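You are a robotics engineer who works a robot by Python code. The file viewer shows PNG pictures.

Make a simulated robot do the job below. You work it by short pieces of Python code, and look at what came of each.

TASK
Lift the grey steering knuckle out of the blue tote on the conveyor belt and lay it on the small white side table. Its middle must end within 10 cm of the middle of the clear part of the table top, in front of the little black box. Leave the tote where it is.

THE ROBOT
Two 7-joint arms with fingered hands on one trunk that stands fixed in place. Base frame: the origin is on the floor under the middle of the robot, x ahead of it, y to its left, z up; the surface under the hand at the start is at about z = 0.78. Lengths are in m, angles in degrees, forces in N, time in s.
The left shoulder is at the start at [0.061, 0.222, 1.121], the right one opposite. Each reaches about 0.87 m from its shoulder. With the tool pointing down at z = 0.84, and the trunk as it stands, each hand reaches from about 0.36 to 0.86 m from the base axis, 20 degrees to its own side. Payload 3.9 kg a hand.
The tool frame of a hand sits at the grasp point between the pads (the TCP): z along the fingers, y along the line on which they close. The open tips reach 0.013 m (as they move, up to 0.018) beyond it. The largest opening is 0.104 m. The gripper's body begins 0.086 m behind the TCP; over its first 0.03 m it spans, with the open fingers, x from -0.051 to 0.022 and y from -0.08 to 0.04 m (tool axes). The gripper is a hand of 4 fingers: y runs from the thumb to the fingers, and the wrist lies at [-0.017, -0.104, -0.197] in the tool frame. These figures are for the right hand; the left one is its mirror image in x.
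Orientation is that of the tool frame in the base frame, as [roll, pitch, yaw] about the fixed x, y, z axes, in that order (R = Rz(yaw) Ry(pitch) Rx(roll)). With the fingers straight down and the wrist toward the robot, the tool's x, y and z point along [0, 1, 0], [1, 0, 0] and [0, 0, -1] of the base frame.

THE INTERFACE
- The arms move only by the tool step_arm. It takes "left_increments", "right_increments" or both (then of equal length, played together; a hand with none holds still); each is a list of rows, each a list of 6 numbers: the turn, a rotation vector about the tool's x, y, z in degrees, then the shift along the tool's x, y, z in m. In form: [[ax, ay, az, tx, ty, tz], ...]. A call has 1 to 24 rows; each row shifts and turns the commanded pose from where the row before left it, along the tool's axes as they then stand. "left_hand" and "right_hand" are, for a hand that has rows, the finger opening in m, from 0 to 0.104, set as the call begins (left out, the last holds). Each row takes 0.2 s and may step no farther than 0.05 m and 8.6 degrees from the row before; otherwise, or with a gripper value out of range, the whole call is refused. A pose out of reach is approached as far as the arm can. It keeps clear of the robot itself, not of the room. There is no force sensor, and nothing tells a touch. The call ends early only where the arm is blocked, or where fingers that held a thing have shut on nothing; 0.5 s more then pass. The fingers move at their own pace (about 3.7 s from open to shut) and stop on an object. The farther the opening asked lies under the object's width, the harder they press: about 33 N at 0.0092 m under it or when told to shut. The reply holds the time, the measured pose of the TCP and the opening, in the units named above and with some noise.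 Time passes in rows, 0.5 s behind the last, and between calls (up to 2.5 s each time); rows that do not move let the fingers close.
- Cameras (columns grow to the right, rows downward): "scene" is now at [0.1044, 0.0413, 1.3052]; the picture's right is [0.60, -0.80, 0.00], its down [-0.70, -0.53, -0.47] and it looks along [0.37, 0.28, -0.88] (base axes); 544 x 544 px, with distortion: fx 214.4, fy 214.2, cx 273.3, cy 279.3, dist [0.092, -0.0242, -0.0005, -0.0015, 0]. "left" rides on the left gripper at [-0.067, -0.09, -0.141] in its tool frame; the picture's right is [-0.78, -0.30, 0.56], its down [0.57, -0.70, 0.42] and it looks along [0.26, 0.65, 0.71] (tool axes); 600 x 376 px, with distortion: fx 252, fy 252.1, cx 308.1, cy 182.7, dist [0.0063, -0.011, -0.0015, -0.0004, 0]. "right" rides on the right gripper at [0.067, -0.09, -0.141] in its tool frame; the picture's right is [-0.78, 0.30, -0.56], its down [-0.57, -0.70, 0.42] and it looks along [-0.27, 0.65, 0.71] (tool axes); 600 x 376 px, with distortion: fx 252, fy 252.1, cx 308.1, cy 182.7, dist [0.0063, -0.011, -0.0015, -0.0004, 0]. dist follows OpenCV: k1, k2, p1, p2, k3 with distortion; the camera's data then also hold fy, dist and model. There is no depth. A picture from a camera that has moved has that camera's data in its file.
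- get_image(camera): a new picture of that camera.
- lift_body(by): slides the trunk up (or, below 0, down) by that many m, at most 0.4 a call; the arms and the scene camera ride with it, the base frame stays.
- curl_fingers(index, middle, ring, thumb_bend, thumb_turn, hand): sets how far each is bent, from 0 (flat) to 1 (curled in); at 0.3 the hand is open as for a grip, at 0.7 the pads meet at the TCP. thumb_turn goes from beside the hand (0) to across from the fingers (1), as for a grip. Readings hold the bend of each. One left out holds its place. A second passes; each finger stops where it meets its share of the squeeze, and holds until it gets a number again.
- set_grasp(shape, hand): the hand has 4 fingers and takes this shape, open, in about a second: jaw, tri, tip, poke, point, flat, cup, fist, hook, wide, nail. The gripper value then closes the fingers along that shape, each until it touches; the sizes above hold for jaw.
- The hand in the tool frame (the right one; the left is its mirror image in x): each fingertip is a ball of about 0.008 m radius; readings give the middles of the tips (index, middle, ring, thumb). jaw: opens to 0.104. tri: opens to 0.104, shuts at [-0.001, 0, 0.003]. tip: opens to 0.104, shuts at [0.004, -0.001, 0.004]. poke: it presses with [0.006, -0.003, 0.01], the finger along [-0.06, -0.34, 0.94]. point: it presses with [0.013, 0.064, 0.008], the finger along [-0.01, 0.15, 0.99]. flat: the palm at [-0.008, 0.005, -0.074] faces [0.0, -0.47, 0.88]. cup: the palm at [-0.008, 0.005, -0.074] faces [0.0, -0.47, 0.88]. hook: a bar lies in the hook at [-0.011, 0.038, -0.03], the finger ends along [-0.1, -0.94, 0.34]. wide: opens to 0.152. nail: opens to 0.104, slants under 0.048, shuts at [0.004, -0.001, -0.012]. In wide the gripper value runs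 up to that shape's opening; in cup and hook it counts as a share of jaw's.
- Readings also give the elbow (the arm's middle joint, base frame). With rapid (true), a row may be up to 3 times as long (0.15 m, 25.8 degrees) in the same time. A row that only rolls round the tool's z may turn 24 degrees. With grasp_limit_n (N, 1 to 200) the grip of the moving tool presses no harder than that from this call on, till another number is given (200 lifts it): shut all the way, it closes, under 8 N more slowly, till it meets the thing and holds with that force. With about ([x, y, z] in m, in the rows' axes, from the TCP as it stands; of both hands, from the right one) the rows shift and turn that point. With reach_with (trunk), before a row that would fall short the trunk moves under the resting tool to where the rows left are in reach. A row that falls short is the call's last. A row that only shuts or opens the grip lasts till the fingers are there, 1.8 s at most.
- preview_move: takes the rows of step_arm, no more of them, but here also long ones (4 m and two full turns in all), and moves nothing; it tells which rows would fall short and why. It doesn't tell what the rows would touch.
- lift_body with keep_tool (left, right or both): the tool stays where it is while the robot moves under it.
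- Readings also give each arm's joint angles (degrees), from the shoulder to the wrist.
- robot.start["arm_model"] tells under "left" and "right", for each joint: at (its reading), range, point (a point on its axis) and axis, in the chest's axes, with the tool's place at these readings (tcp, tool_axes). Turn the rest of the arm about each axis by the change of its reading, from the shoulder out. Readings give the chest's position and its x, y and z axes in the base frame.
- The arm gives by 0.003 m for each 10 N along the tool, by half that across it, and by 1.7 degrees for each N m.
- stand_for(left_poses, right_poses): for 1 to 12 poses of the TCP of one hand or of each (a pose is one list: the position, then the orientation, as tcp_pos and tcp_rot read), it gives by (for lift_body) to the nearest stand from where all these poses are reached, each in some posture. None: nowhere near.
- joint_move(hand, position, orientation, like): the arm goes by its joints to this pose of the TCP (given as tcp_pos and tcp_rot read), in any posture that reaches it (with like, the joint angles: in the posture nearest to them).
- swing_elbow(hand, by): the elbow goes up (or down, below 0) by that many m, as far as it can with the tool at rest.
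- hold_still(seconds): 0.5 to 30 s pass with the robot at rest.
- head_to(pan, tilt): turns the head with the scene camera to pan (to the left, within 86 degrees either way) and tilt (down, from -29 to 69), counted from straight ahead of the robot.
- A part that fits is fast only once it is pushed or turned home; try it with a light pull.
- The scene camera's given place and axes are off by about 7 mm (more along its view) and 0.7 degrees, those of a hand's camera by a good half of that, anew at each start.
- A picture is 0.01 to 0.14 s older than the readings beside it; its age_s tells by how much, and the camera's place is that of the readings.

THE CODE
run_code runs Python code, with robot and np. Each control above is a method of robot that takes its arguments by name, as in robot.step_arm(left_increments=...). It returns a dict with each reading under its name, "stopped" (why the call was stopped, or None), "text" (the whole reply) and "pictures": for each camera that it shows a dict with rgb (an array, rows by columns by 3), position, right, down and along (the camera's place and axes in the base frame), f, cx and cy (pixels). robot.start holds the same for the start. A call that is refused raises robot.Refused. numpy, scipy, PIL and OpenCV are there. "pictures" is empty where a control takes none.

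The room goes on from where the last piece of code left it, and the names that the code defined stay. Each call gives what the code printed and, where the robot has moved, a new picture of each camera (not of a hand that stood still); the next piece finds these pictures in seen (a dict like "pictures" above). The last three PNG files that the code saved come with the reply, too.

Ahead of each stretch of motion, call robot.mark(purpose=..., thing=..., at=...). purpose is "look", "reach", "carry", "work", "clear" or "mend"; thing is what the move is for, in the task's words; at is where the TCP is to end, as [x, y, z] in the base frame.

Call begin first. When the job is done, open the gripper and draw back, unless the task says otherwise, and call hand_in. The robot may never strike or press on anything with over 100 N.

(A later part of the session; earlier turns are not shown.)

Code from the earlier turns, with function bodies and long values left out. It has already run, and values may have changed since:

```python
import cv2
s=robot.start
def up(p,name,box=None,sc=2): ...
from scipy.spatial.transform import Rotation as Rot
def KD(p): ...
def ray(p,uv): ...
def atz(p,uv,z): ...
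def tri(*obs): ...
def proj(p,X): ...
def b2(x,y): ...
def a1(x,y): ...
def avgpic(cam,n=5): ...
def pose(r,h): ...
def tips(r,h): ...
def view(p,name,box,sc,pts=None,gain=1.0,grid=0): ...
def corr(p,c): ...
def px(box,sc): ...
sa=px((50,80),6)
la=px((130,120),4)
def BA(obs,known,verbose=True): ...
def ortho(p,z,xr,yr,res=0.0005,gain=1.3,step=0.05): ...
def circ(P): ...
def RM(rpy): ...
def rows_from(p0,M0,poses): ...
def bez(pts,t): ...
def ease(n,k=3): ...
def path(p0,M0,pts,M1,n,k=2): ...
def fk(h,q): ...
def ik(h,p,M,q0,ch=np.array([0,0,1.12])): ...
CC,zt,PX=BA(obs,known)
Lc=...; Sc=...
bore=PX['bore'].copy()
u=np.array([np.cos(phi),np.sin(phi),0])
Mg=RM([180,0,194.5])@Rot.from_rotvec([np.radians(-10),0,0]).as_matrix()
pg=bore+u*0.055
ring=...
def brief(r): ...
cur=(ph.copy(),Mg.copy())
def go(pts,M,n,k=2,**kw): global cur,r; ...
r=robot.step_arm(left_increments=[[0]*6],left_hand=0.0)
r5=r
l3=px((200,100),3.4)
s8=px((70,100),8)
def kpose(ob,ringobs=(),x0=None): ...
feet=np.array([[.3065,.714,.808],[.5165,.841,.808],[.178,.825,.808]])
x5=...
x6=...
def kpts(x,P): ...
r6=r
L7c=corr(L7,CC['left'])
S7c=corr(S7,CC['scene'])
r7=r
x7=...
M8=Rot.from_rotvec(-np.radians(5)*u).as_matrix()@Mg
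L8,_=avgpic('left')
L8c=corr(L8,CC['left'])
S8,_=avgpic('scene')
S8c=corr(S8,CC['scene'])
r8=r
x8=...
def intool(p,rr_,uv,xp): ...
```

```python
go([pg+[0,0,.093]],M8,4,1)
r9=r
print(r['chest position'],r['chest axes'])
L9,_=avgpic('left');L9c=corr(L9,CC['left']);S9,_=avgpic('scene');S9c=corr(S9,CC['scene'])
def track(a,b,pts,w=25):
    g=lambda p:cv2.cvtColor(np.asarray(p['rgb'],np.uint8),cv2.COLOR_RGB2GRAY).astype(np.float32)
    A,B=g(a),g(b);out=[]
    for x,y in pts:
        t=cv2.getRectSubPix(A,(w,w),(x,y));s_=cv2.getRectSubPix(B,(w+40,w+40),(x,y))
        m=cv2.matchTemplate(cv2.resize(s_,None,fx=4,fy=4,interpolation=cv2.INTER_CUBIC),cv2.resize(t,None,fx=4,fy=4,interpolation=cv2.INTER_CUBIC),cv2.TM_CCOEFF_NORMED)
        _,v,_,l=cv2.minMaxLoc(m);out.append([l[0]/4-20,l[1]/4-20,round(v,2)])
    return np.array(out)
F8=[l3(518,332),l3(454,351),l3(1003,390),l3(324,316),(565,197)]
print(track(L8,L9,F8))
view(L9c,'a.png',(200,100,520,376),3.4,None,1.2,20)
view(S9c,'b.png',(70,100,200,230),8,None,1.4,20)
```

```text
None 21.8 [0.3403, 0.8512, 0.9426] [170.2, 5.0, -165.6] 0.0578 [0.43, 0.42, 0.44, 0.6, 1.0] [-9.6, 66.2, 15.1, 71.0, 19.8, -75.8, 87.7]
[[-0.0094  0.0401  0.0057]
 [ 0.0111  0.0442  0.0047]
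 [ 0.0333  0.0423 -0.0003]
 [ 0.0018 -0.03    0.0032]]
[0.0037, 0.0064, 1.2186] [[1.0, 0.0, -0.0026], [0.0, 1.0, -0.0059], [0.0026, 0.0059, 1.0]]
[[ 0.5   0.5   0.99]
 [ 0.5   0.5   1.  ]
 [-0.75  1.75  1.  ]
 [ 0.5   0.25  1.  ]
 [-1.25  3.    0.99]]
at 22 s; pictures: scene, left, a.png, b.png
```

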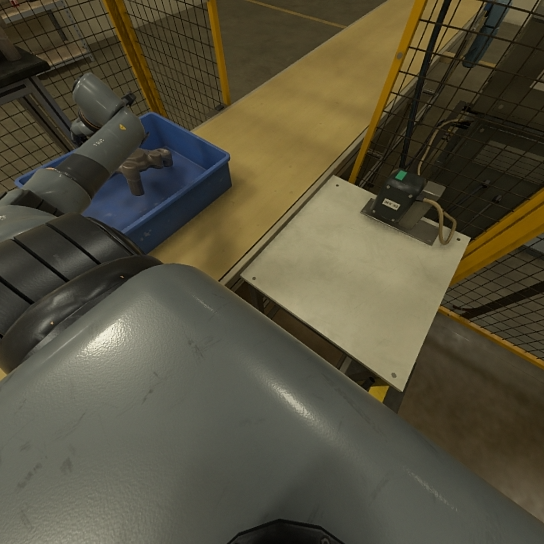

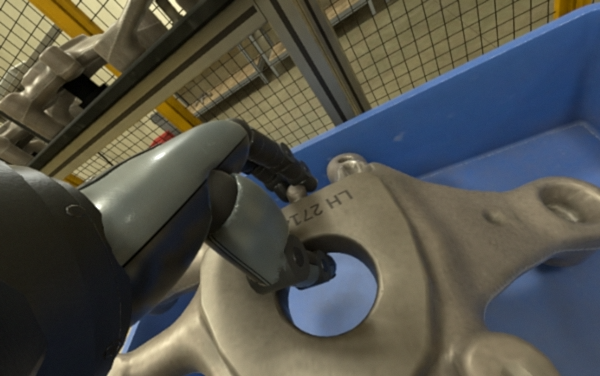

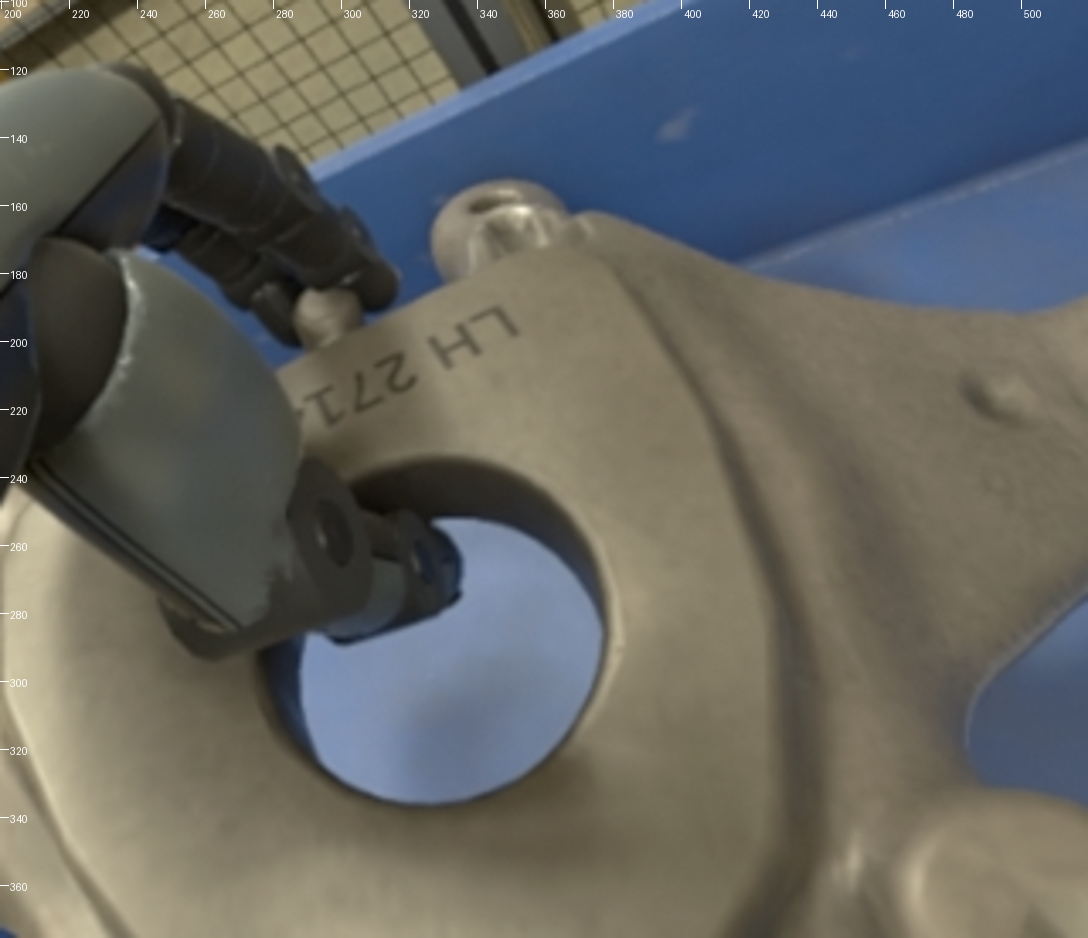

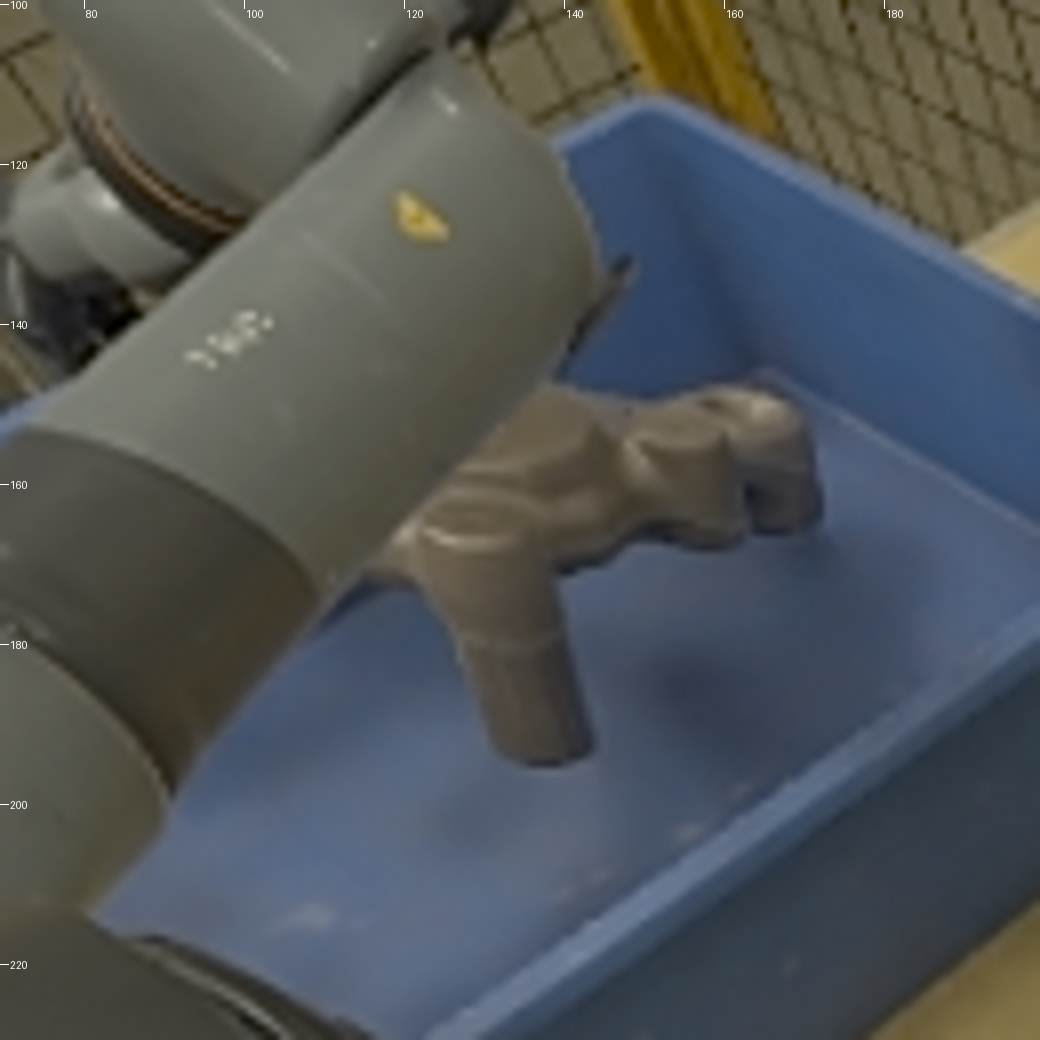

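```python
r=robot.hold_still(seconds=1.5);brief(r)
L10,_=avgpic('left');print(track(L8,L10,F8))
```

```text
None 23.3 [0.3379, 0.8464, 0.9557] [169.4, 5.4, -165.4] 0.0217 [0.63, 0.67, 0.5, 0.87, 1.0] [-9.2, 66.4, 15.2, 70.6, 19.5, -75.8, 87.6]
[[-0.0079  0.0176  0.0031]
 [ 0.0108  0.0154  0.0012]
 [ 0.0318  0.034  -0.0008]
 [-0.003   0.013  -0.0115]]
[[ 13.25  -5.75   0.54]
 [ 17.5   17.25   0.52]
 [ -3.25   6.25   0.74]
 [ 11.    20.     0.42]
 [-20.     2.25   0.56]]
at 24 s; pictures: scene, right, left
```

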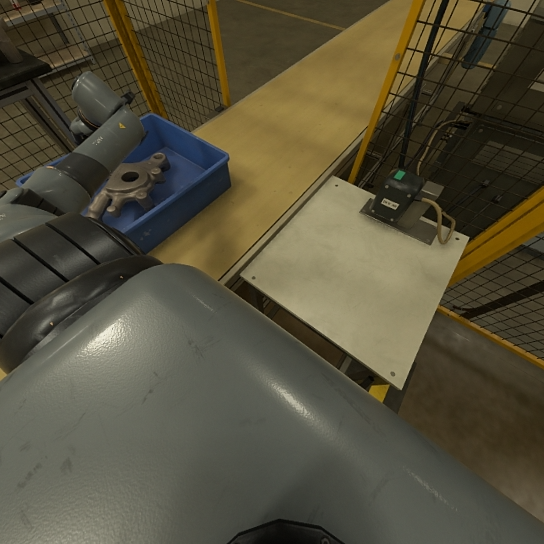

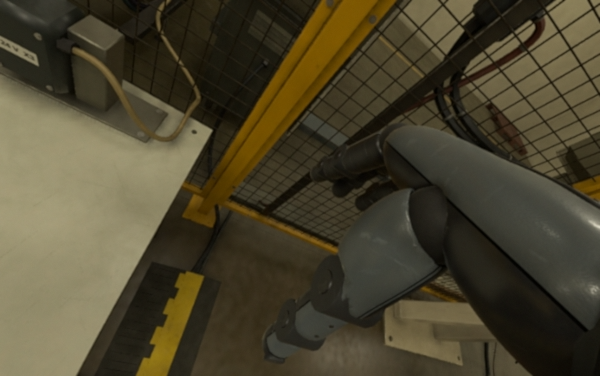

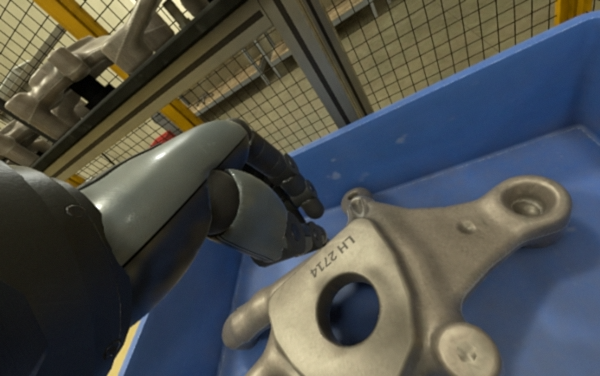

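```python
r10=r
L10,_=avgpic('left');L10c=corr(L10,CC['left']);S10,_=avgpic('scene');S10c=corr(S10,CC['scene'])
view(L10c,'a.png',(200,110,600,376),3,None,1.2,20)
view(S10c,'b.png',(70,100,200,230),8,None,1.4,20)
def toolview(p,rr_,xp):
    P,M=pose(rr_,'left');B=np.stack([M[:,1],-M[:,2],-M[:,0]],1)
    q=dict(p);q['position']=B.T@(p['position']-P)
    for k in ('right','down','along'): q[k]=B.T@p[k]
    return ortho(q,-xp,(-.13,.09),(-.02,.16),.0002,1.5,.02)
toolview(Sc,s,-.005).save('c.png')
```

```text
at 24 s; pictures: a.png, b.png, c.png
```

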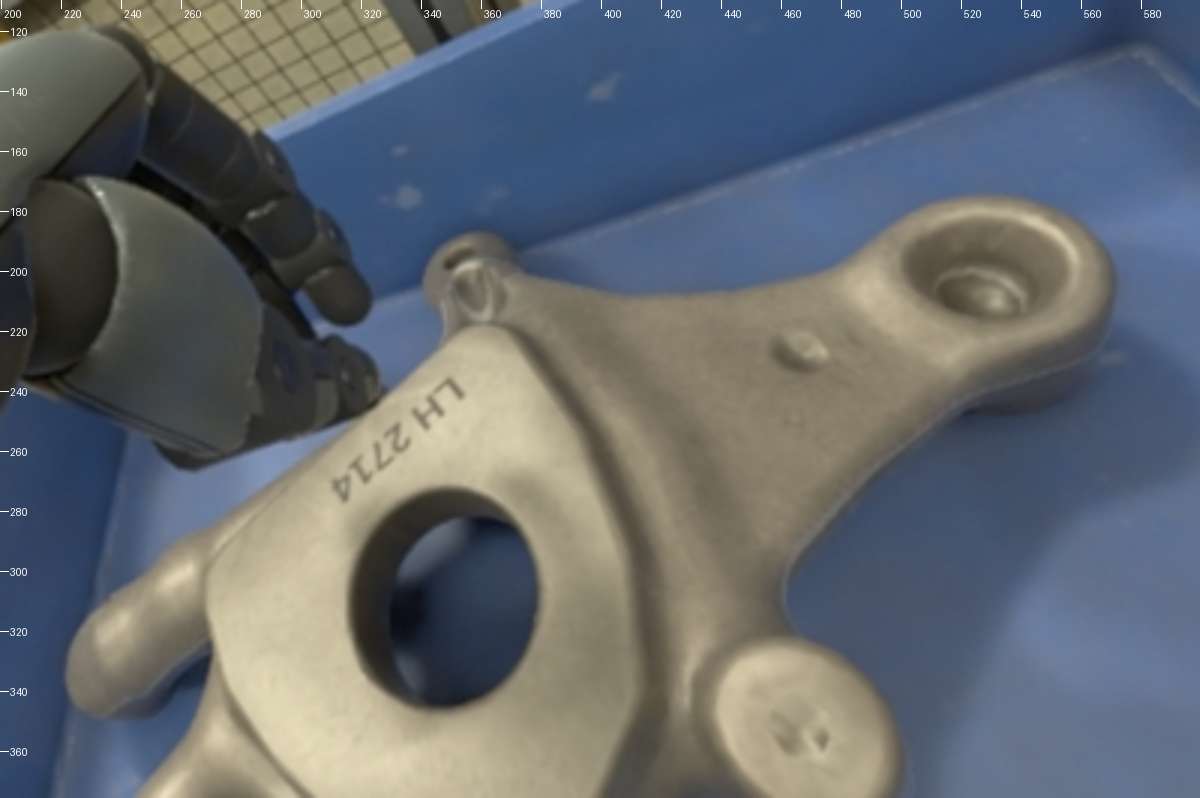

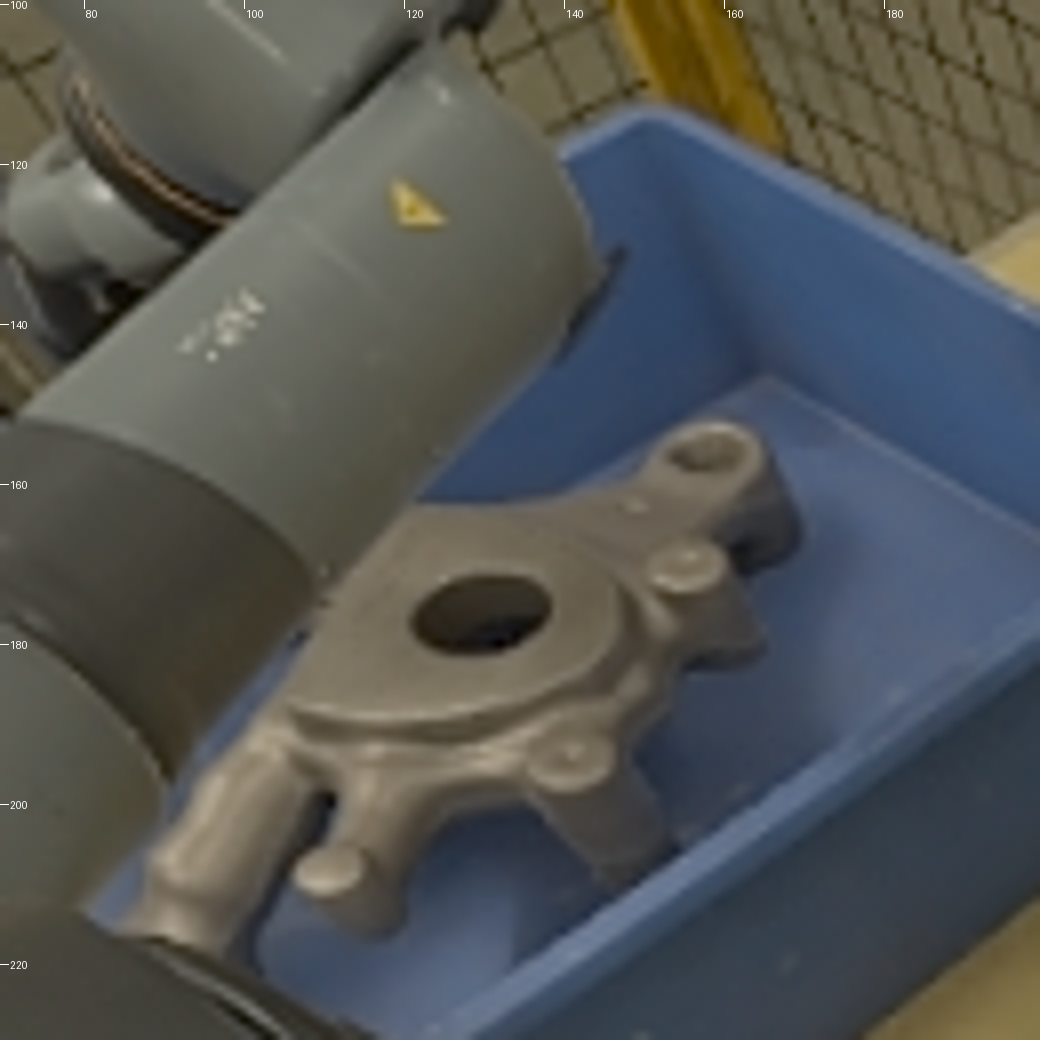

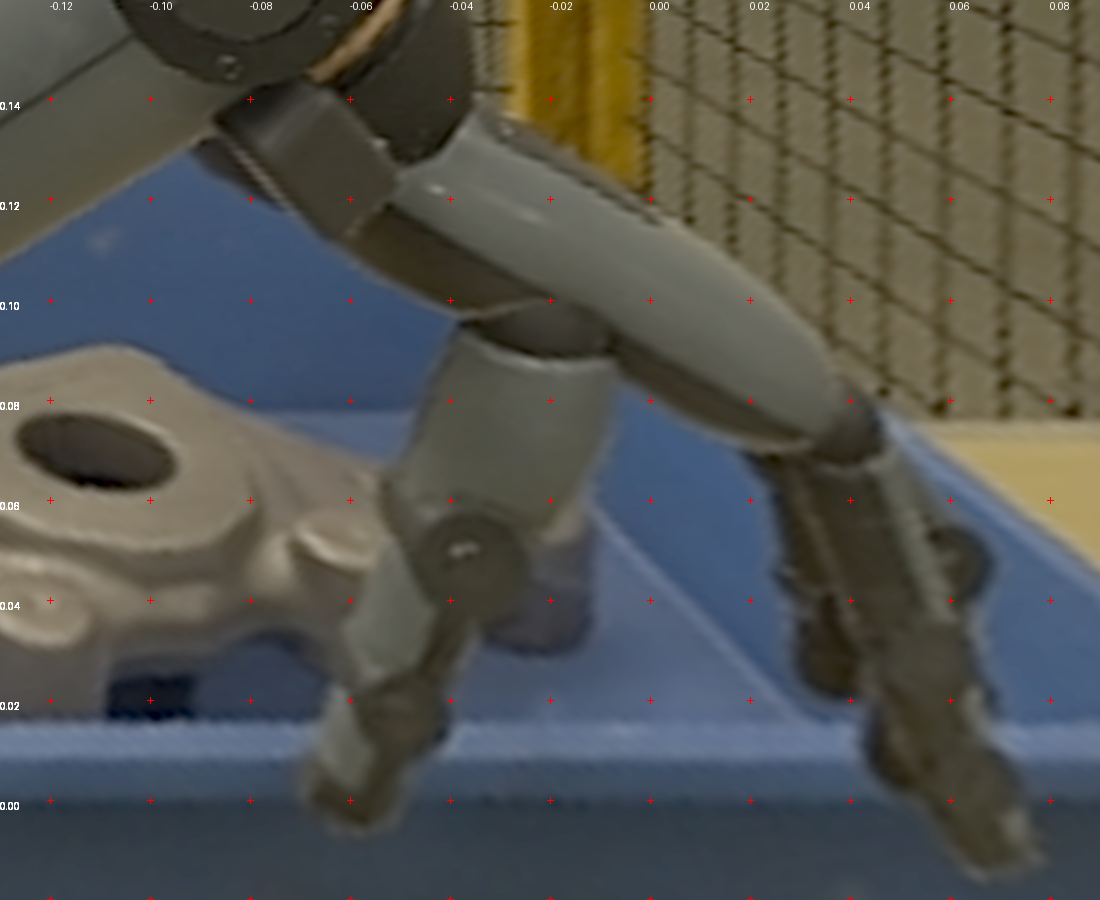

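```python
l10=px((200,110),3)
x10=kpose([(L10c,'Lc',l10(466,394)),(L10c,'H',l10(427,414)),(L10c,'pip',l10(802,350)),(L10c,'eye',l10(988,265)),(L10c,'boss',l10(803,735)),(S10c,'boss2',s8(570,756)),(S10c,'boss',s8(689,567)),(S10c,'eye',s8(705,453))],[(L10c,l10(*q)) for q in [(349,610),(375,680),(440,712),(500,682),(540,595),(525,528),(490,495),(450,485),(400,503),(363,550)]])
print(kpts(x10,feet))
print('tote corner',atz(L10c,l10(1138,48),.81),PX['fc'])
print('thumb',intool(L10c,r10,l10(288,362),-.014),intool(L10c,r10,l10(352,378),-.012))
print('index',intool(L10c,r10,l10(150,80),-.022),intool(L10c,r10,l10(268,158),-.020),intool(L10c,r10,l10(330,235),-.018))
print('index open PIP',tri((Sc,sa(892,322)),(Lc,la(615,110))),'DIP',tri((Sc,sa(922,358)),(Lc,la(675,145))),'MCP',tri((Sc,sa(803,160)),(Lc,la(470,50))), s['left_tcp_pos'])
print('thumb MCP',tri((Sc,sa(654,352)),(Lc,la(690,535))),tri((Sc,sa(670,476)),(Lc,la(820,680))))
ortho(L10c,bore[2],(0.2,.55),(.7,.96),.0003,1.1,.02).save('a.png')
```

```text
rot [-0.5278  0.1918 10.1427] bore [0.3363 0.8118 0.8907] rms 0.999053352323687
[[0.3068 0.7234 0.8101]
 [0.4911 0.8854 0.8083]
 [0.1607 0.81   0.8095]]
tote corner [0.5779 0.9746 0.81  ] [0.5799 0.9726 0.81  ]
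thumb [-0.014  -0.0232 -0.0393] [-0.012  -0.0169 -0.0115]
index [-0.022   0.0217 -0.0708] [-0.02    0.0314 -0.03  ] [-0.018   0.0213 -0.0072]
index open PIP (array([0.408 , 0.47  , 1.0183]), [0.0038, 0.0038]) DIP (array([0.4145, 0.4696, 1.0004]), [0.0008, 0.0008]) MCP (array([0.3908, 0.4707, 1.0643]), [0.0025, 0.0025]) [0.3595, 0.4875, 0.9878]
thumb MCP (array([0.3164, 0.4696, 1.0437]), [0.0007, 0.0007]) (array([0.3075, 0.4777, 1.0065]), [0.0001, 0.0001])
at 24 s; pictures: a.png
```

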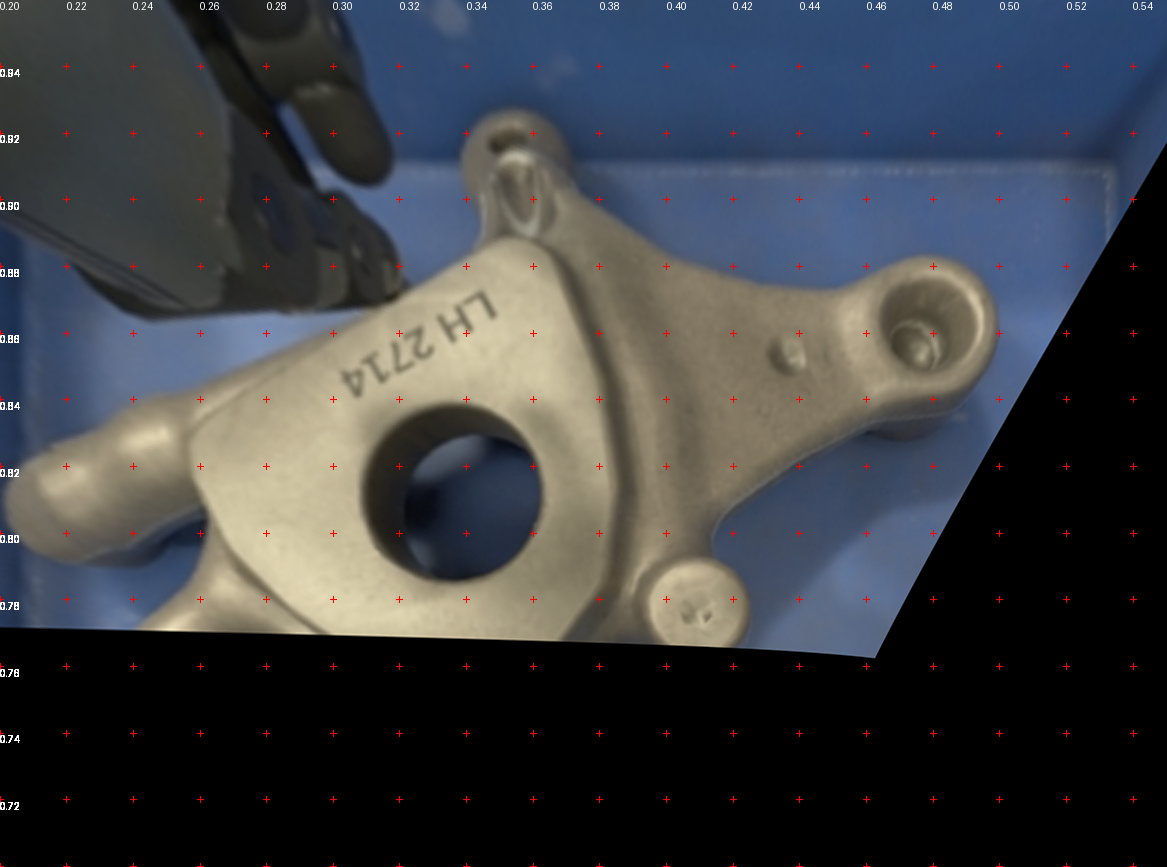

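```python
b2_=np.array([0.3360,0.8120,0.890]);phi2=112.5;u2=np.array([np.cos(np.radians(phi2)),np.sin(np.radians(phi2)),0])
Mg2=Rot.from_rotvec(-np.radians(5)*u2).as_matrix()@RM([180,0,phi2+90])@Rot.from_rotvec([np.radians(-9),0,0]).as_matrix()
side=np.array([u2[1],-u2[0],0])
pg2=b2_+u2*0.037+side*0.003;pg2[2]=0.840
ph2=pg2.copy();ph2[2]=0.921
a=robot.preview_move(left_increments=rows_from(cur[0],cur[1],[(ph2,Mg2),(pg2,Mg2)]))['text'];print(a)
assert a.startswith('every')
robot.mark(purpose="mend",thing="grey steering knuckle",at=[float(v) for v in pg2])
r=robot.curl_fingers(hand='left',index=0.13,middle=0.13,ring=0.16,thumb_bend=0.5);brief(r)
go([ph2+[0,0,.02],ph2],Mg2,5,1)
print(tips(r,'left'),ph2)
L11,_=avgpic('left');L11c=corr(L11,CC['left'])
ring2=kpts(x10,ring)
view(L11c,'a.png',(200,100,520,376),3.4,np.vstack([ring2,tips(r,'left')]),1.2,20)
```

```text
every row is in reach
left fingertips at the last pose, as now bent (base frame): [[0.328, 0.863, 0.838], [0.311, 0.854, 0.836], [0.287, 0.857, 0.84], [0.328, 0.842, 0.835]]
None 25.3 [0.3383, 0.848, 0.9514] [169.9, 5.3, -165.5] 0.0887 [0.25, 0.25, 0.18, 0.5, 1.0] [-9.7, 67.2, 14.4, 70.7, 20.9, -75.6, 88.3]
[[-0.0131  0.0675 -0.0021]
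 [ 0.0102  0.0679  0.0049]
 [ 0.036   0.077  -0.0073]
 [ 0.004  -0.0346  0.0013]]
None 26.8 [0.3252, 0.8486, 0.9202] [171.0, 5.2, -157.7] 0.1026 [0.13, 0.13, 0.16, 0.41, 1.0] [-5.8, 64.7, 11.2, 65.7, 18.7, -78.0, 93.8]
[[-0.015   0.0815 -0.0101]
 [ 0.0109  0.0877 -0.0054]
 [ 0.037   0.0789 -0.0077]
 [ 0.004  -0.0346  0.0013]]
[[0.3072 0.9265 0.9442]
 [0.281  0.9232 0.9382]
 [0.2603 0.9049 0.9367]
 [0.335  0.8159 0.9132]] [0.3246 0.8473 0.921 ]
at 27 s; pictures: scene, left, a.png
```

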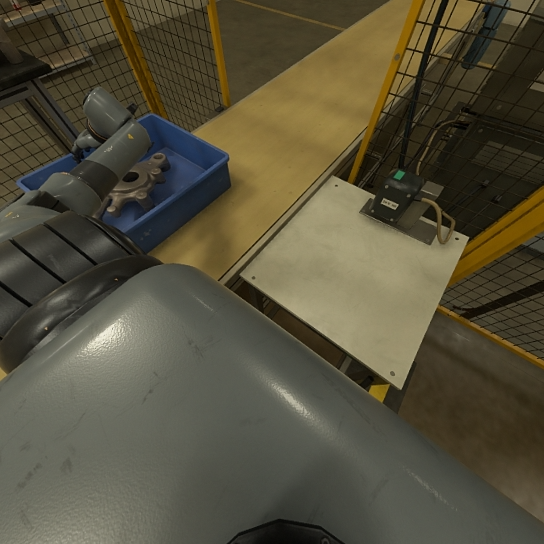

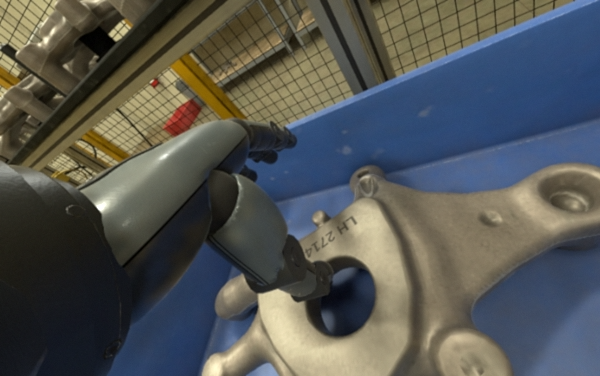

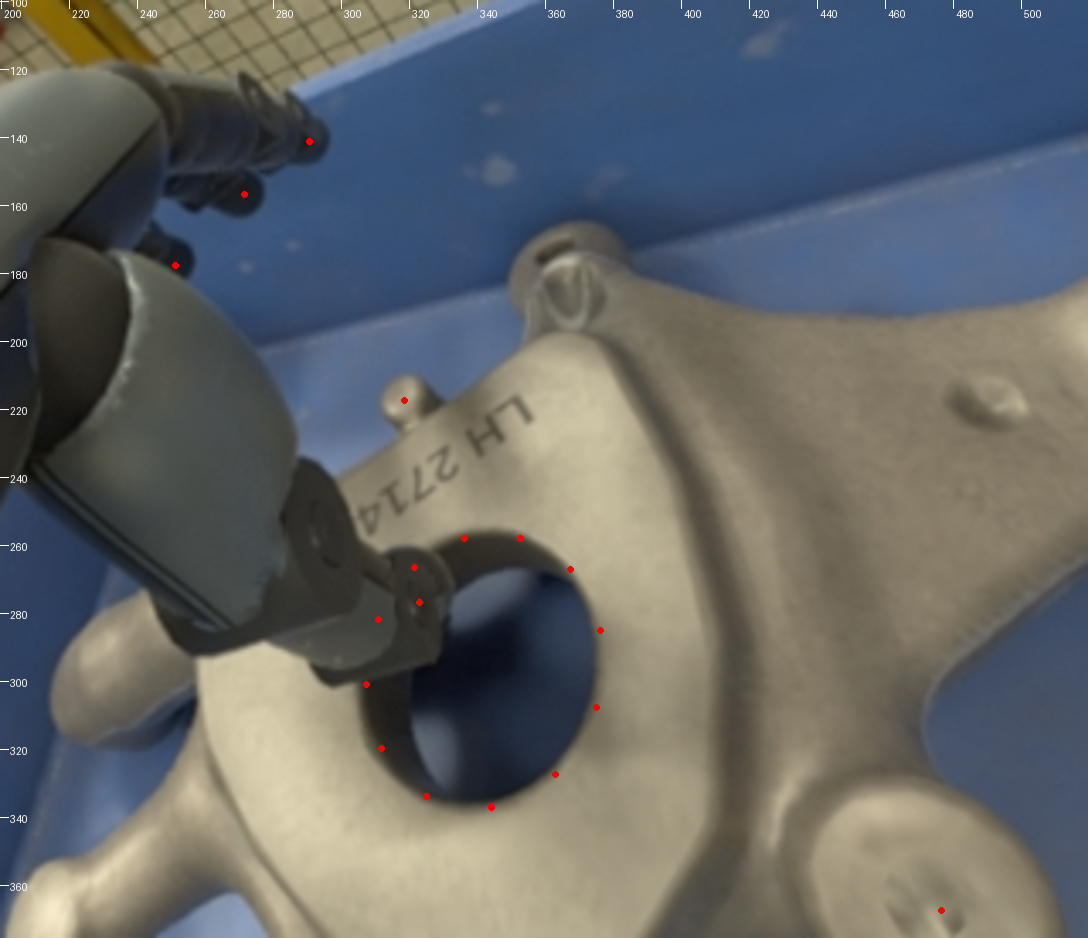

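```python
pg2=b2_+u2*0.0385+side*0.0045;pg2[2]=0.840
pm=pg2.copy();pm[2]=0.853
go([pm+[0,0,.04],pm],Mg2,6,1)
if r['stopped'] is None and abs(r['left_tcp_pos'][2]-0.853)<0.003:
    go([pg2],Mg2,2,0)
print(tips(r,'left'),pg2,r['chest axes'])
L12,_=avgpic('left');L12c=corr(L12,CC['left'])
view(L12c,'a.png',(160,100,480,376),3.4,np.vstack([ring2,tips(r,'left')]),1.4,20)
```

```text
None 28.4 [0.3262, 0.8511, 0.8523] [171.1, 5.1, -157.7] 0.1028 [0.13, 0.13, 0.16, 0.42, 1.0] [-0.6, 59.9, 4.4, 55.7, 14.7, -69.8, 96.8]
[[-0.015   0.0816 -0.0095]
 [ 0.0109  0.0877 -0.0054]
 [ 0.037   0.0789 -0.0077]
 [ 0.004  -0.0346  0.0013]]
None 29.2 [0.3278, 0.8489, 0.8386] [170.9, 5.2, -157.6] 0.1028 [0.13, 0.13, 0.16, 0.42, 1.0] [0.3, 59.0, 3.4, 53.9, 14.0, -68.4, 97.5]
[[-0.015   0.0816 -0.0095]
 [ 0.0109  0.0877 -0.0054]
 [ 0.037   0.0789 -0.0077]
 [ 0.004  -0.0346  0.0013]]
[[0.3096 0.9269 0.8622]
 [0.2835 0.9234 0.8567]
 [0.2628 0.9051 0.8552]
 [0.3376 0.8162 0.8315]] [0.3254 0.8493 0.84  ] [[1.0, 0.0, -0.0002], [0.0, 1.0, 0.0], [0.0002, 0.0, 1.0]]
at 29 s; pictures: scene, left, a.png
```

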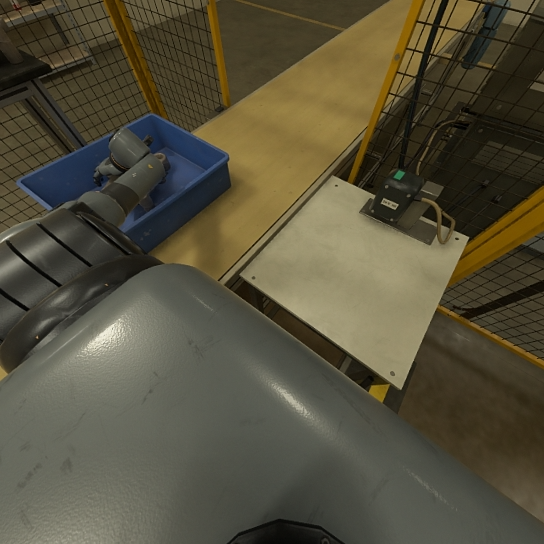

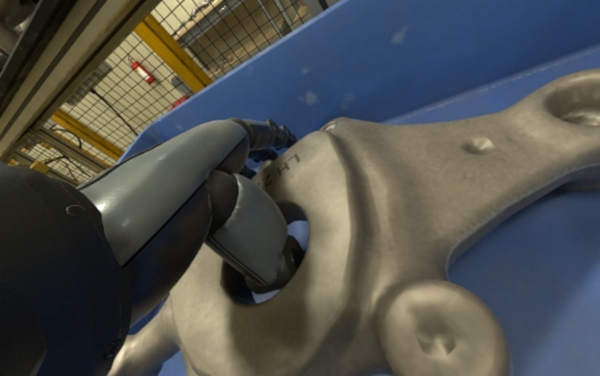

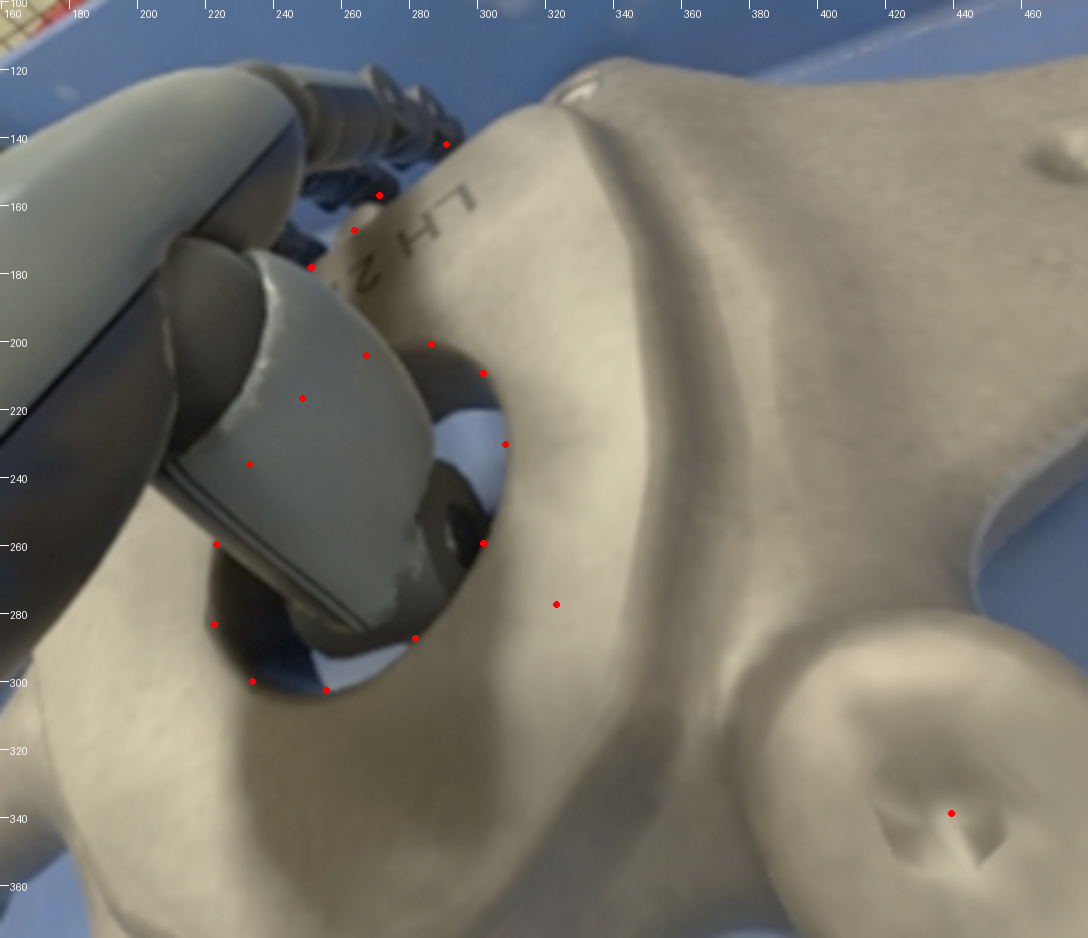

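```python
r=robot.curl_fingers(hand='left',index=0.85,middle=0.85,ring=0.85,thumb_bend=1.0);brief(r)
r=robot.hold_still(seconds=1.5);brief(r)
def rz(r): 
    t=tips(r,'left');return np.c_[(t-b2_)@u2,(t-b2_)@side,t[:,2]]
print(rz(r),r['chest axes'])
r13=r
L13,_=avgpic('left');L13c=corr(L13,CC['left'])
view(L13c,'a.png',(160,100,480,376),3.4,np.vstack([ring2,tips(r,'left')]),1.4,20)
```

```text
None 30.4 [0.3237, 0.8511, 0.8379] [169.9, 4.7, -158.7] 0.0399 [0.36, 0.37, 0.36, 0.81, 1.0] [-0.2, 59.1, 2.8, 54.1, 13.1, -67.9, 97.4]
[[-0.0118  0.0536  0.0015]
 [ 0.0105  0.0512  0.0064]
 [ 0.0345  0.0512  0.0014]
 [-0.0031 -0.0003 -0.0029]]
None 31.9 [0.3235, 0.8513, 0.8374] [169.5, 4.6, -158.8] 0.0376 [0.38, 0.39, 0.38, 0.84, 1.0] [-0.2, 59.1, 2.6, 53.9, 12.8, -67.6, 97.6]
[[-0.0117  0.0509  0.0022]
 [ 0.0118  0.0481  0.0053]
 [ 0.0343  0.0492  0.0013]
 [-0.0031 -0.0003 -0.0029]]
[[ 0.0913  0.0157  0.8454]
 [ 0.0896 -0.0075  0.84  ]
 [ 0.0905 -0.0302  0.8423]
 [ 0.0402  0.0063  0.8404]] [[1.0, 0.0002, 0.0003], [-0.0002, 1.0, -0.0009], [-0.0003, 0.0009, 1.0]]
at 32 s; pictures: scene, left, a.png
```

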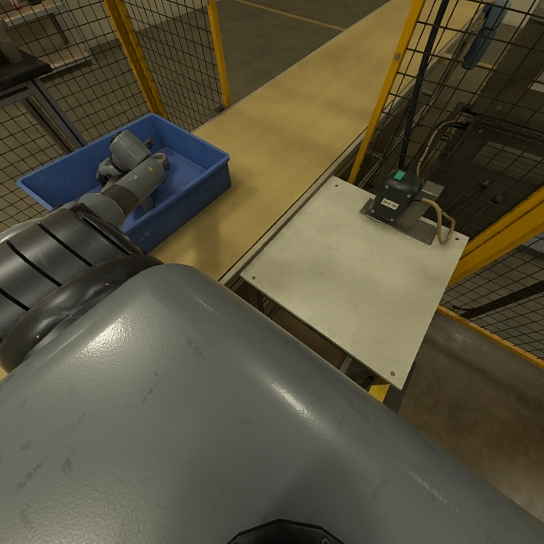

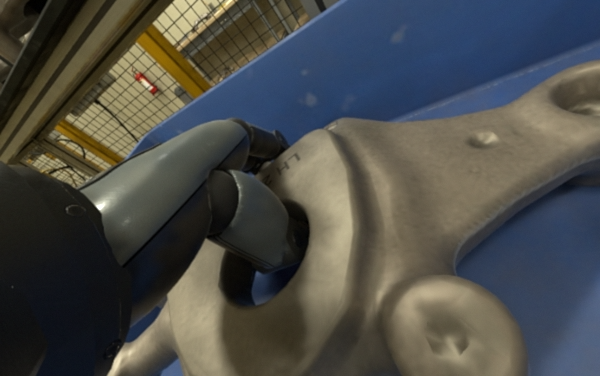

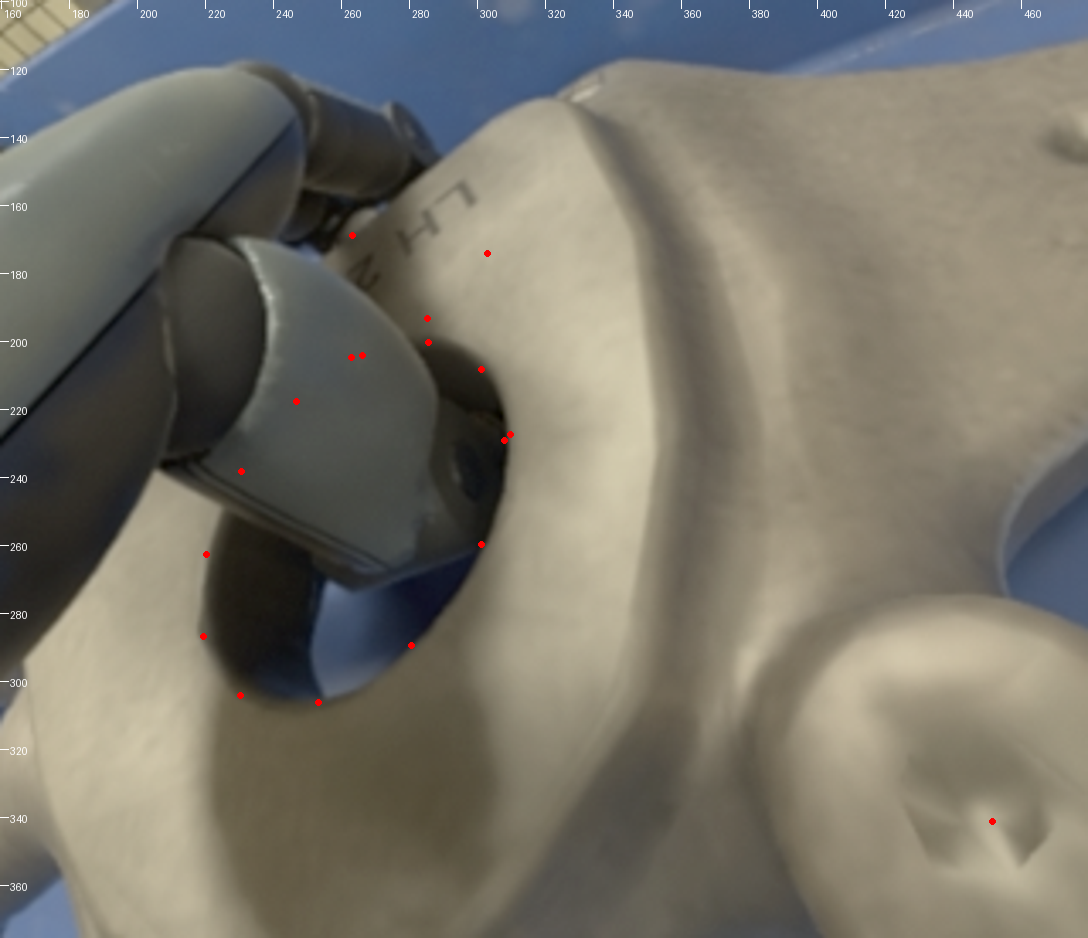

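```python
robot.mark(purpose="carry",thing="grey steering knuckle",at=[float(pg2[0]),float(pg2[1]),1.02])
go([pg2+[0,0,.035]],Mg2,7,2);r14=r
print(r['chest axes'])
L14,_=avgpic('left');L14c=corr(L14,CC['left']);S14,_=avgpic('scene');S14c=corr(S14,CC['scene'])
l13=px((160,100),3.4)
F13=[l13(450,212),l13(420,235),(484,139),(447,342),(578,92)]
print(track(L13,L14,F13))
view(L14c,'a.png',(160,100,480,376),3.4,None,1.4,20)
view(S14c,'b.png',(70,100,200,230),8,None,1.4,20)
```

```text
None 33.9 [0.3261, 0.8524, 0.8663] [170.9, 4.3, -157.7] 0.0379 [0.38, 0.4, 0.4, 0.84, 1.0] [-2.7, 61.6, 5.8, 59.6, 16.1, -72.9, 96.3]
[[-0.0107  0.0498  0.0024]
 [ 0.0114  0.0459  0.0054]
 [ 0.0345  0.0471  0.0011]
 [-0.0046 -0.0029 -0.0035]]
[[1.0, 0.0001, -0.0027], [-0.0002, 1.0, -0.006], [0.0027, 0.006, 1.0]]
[[  3.25   0.5    0.99]
 [  3.     0.75   0.99]
 [  0.    -3.75   0.99]
 [ 20.   -12.     0.91]
 [ -7.    -3.5    0.99]]
at 34 s; pictures: scene, right, left, a.png, b.png
```

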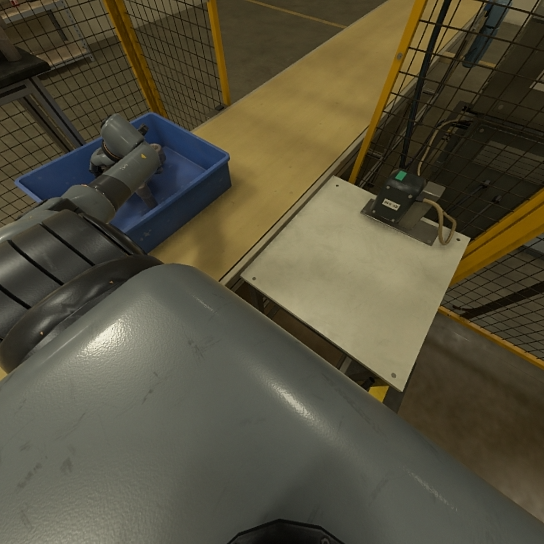

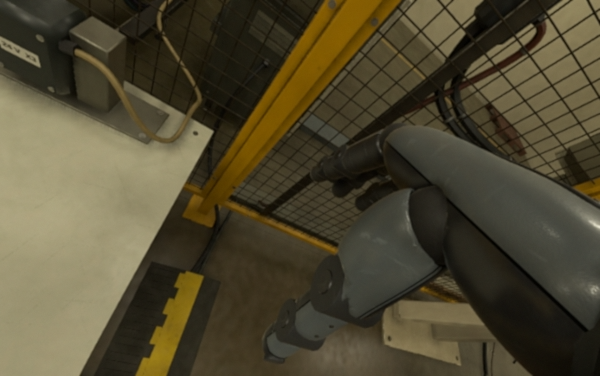

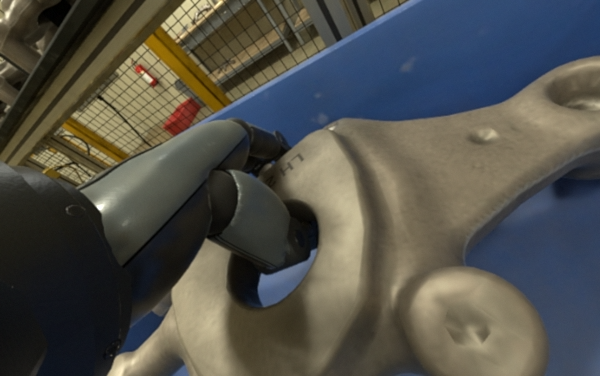

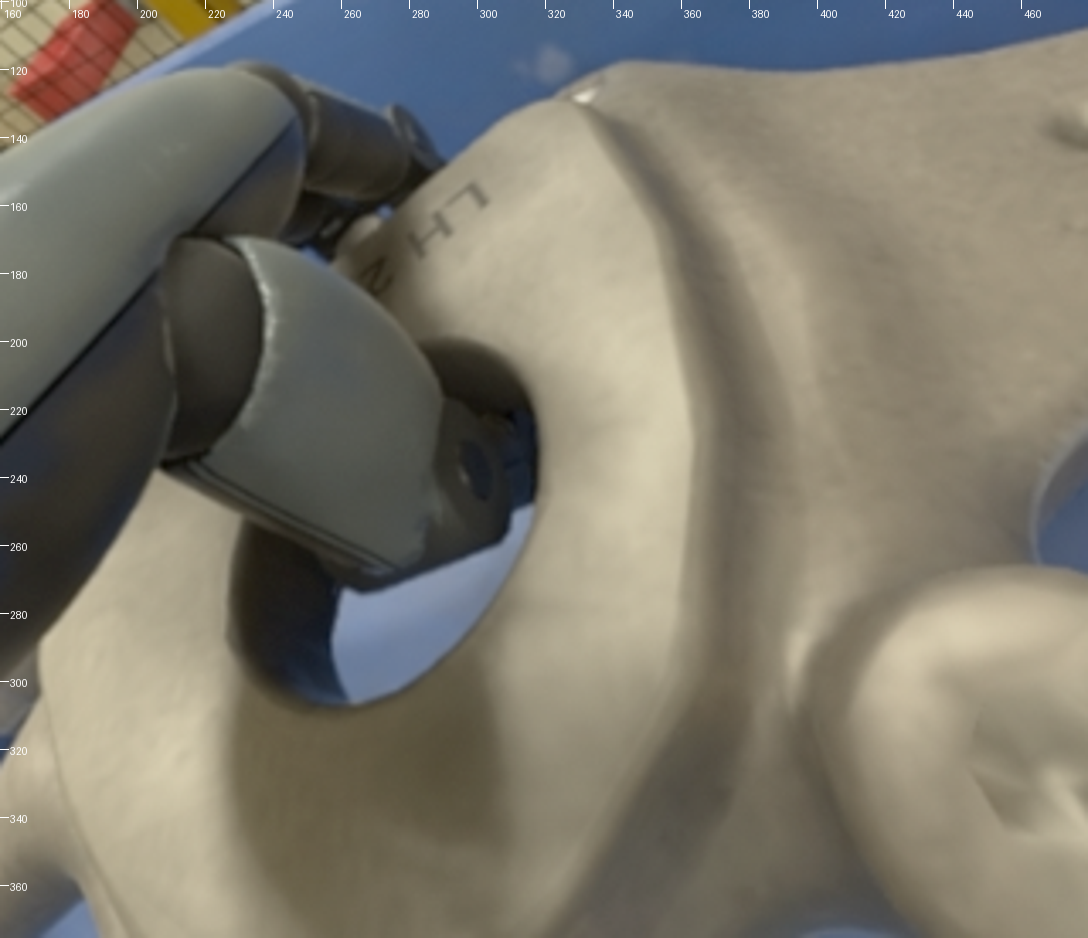

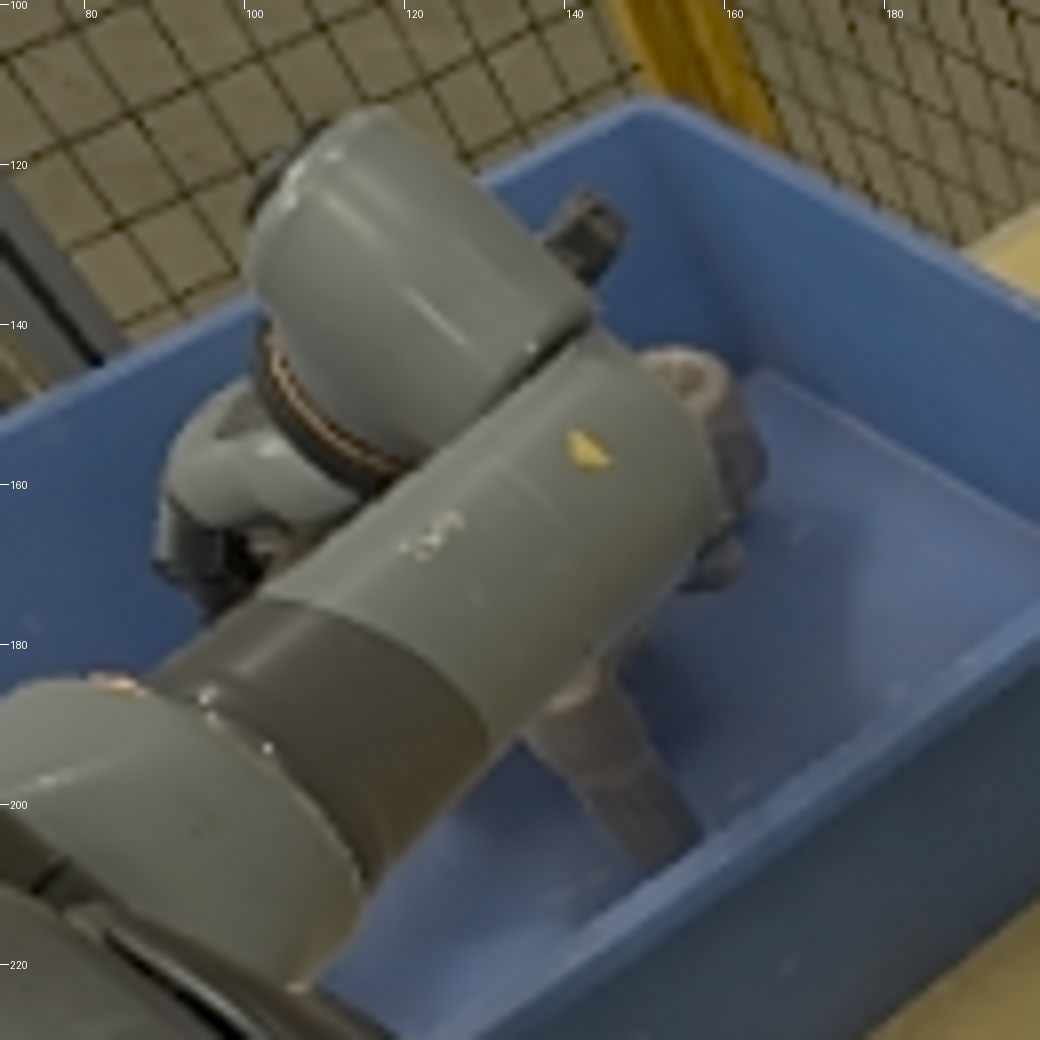

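```python
r=robot.hold_still(seconds=2.0);brief(r);r15=r
L15,_=avgpic('left');L15c=corr(L15,CC['left']);S15,_=avgpic('scene');S15c=corr(S15,CC['scene'])
F14=[l13(461,214),l13(430,238),(484,135),(467,329),(571,88)]
print(track(L14,L15,F14))
x14=kpose([(L14c,'Lc',l13(488,203)),(L14c,'H',l13(430,238)),(L14c,'pip',(484.5,135.5)),(L14c,'boss',(467,329)),(S14c,'eye',s8(672,378))],[(L14c,l13(*q)) for q in [(227,610),(255,680),(335,710),(430,678),(505,590),(540,480),(528,395),(490,350),(440,338),(240,530)]],x10)
print(kpts(x14,feet))
```

```text
None 35.9 [0.3275, 0.8524, 0.8661] [171.0, 4.9, -157.7] 0.0379 [0.38, 0.4, 0.4, 0.84, 1.0] [-2.9, 61.6, 6.0, 59.8, 16.0, -72.6, 96.5]
[[-0.0107  0.0498  0.0024]
 [ 0.0114  0.0459  0.0054]
 [ 0.0345  0.0471  0.0011]
 [-0.0046 -0.0029 -0.0035]]
[[ 0.    0.    1.  ]
 [ 0.    0.    1.  ]
 [ 0.   -0.25  1.  ]
 [ 0.    0.25  1.  ]
 [ 0.   -0.25  1.  ]]
rot [-1.3606  0.0207 13.2889] bore [0.3426 0.812  0.917 ] rms 1.245635770326076
[[0.3185 0.7209 0.8375]
 [0.4937 0.8928 0.8344]
 [0.1679 0.7994 0.8349]]
at 36 s; pictures: scene
```

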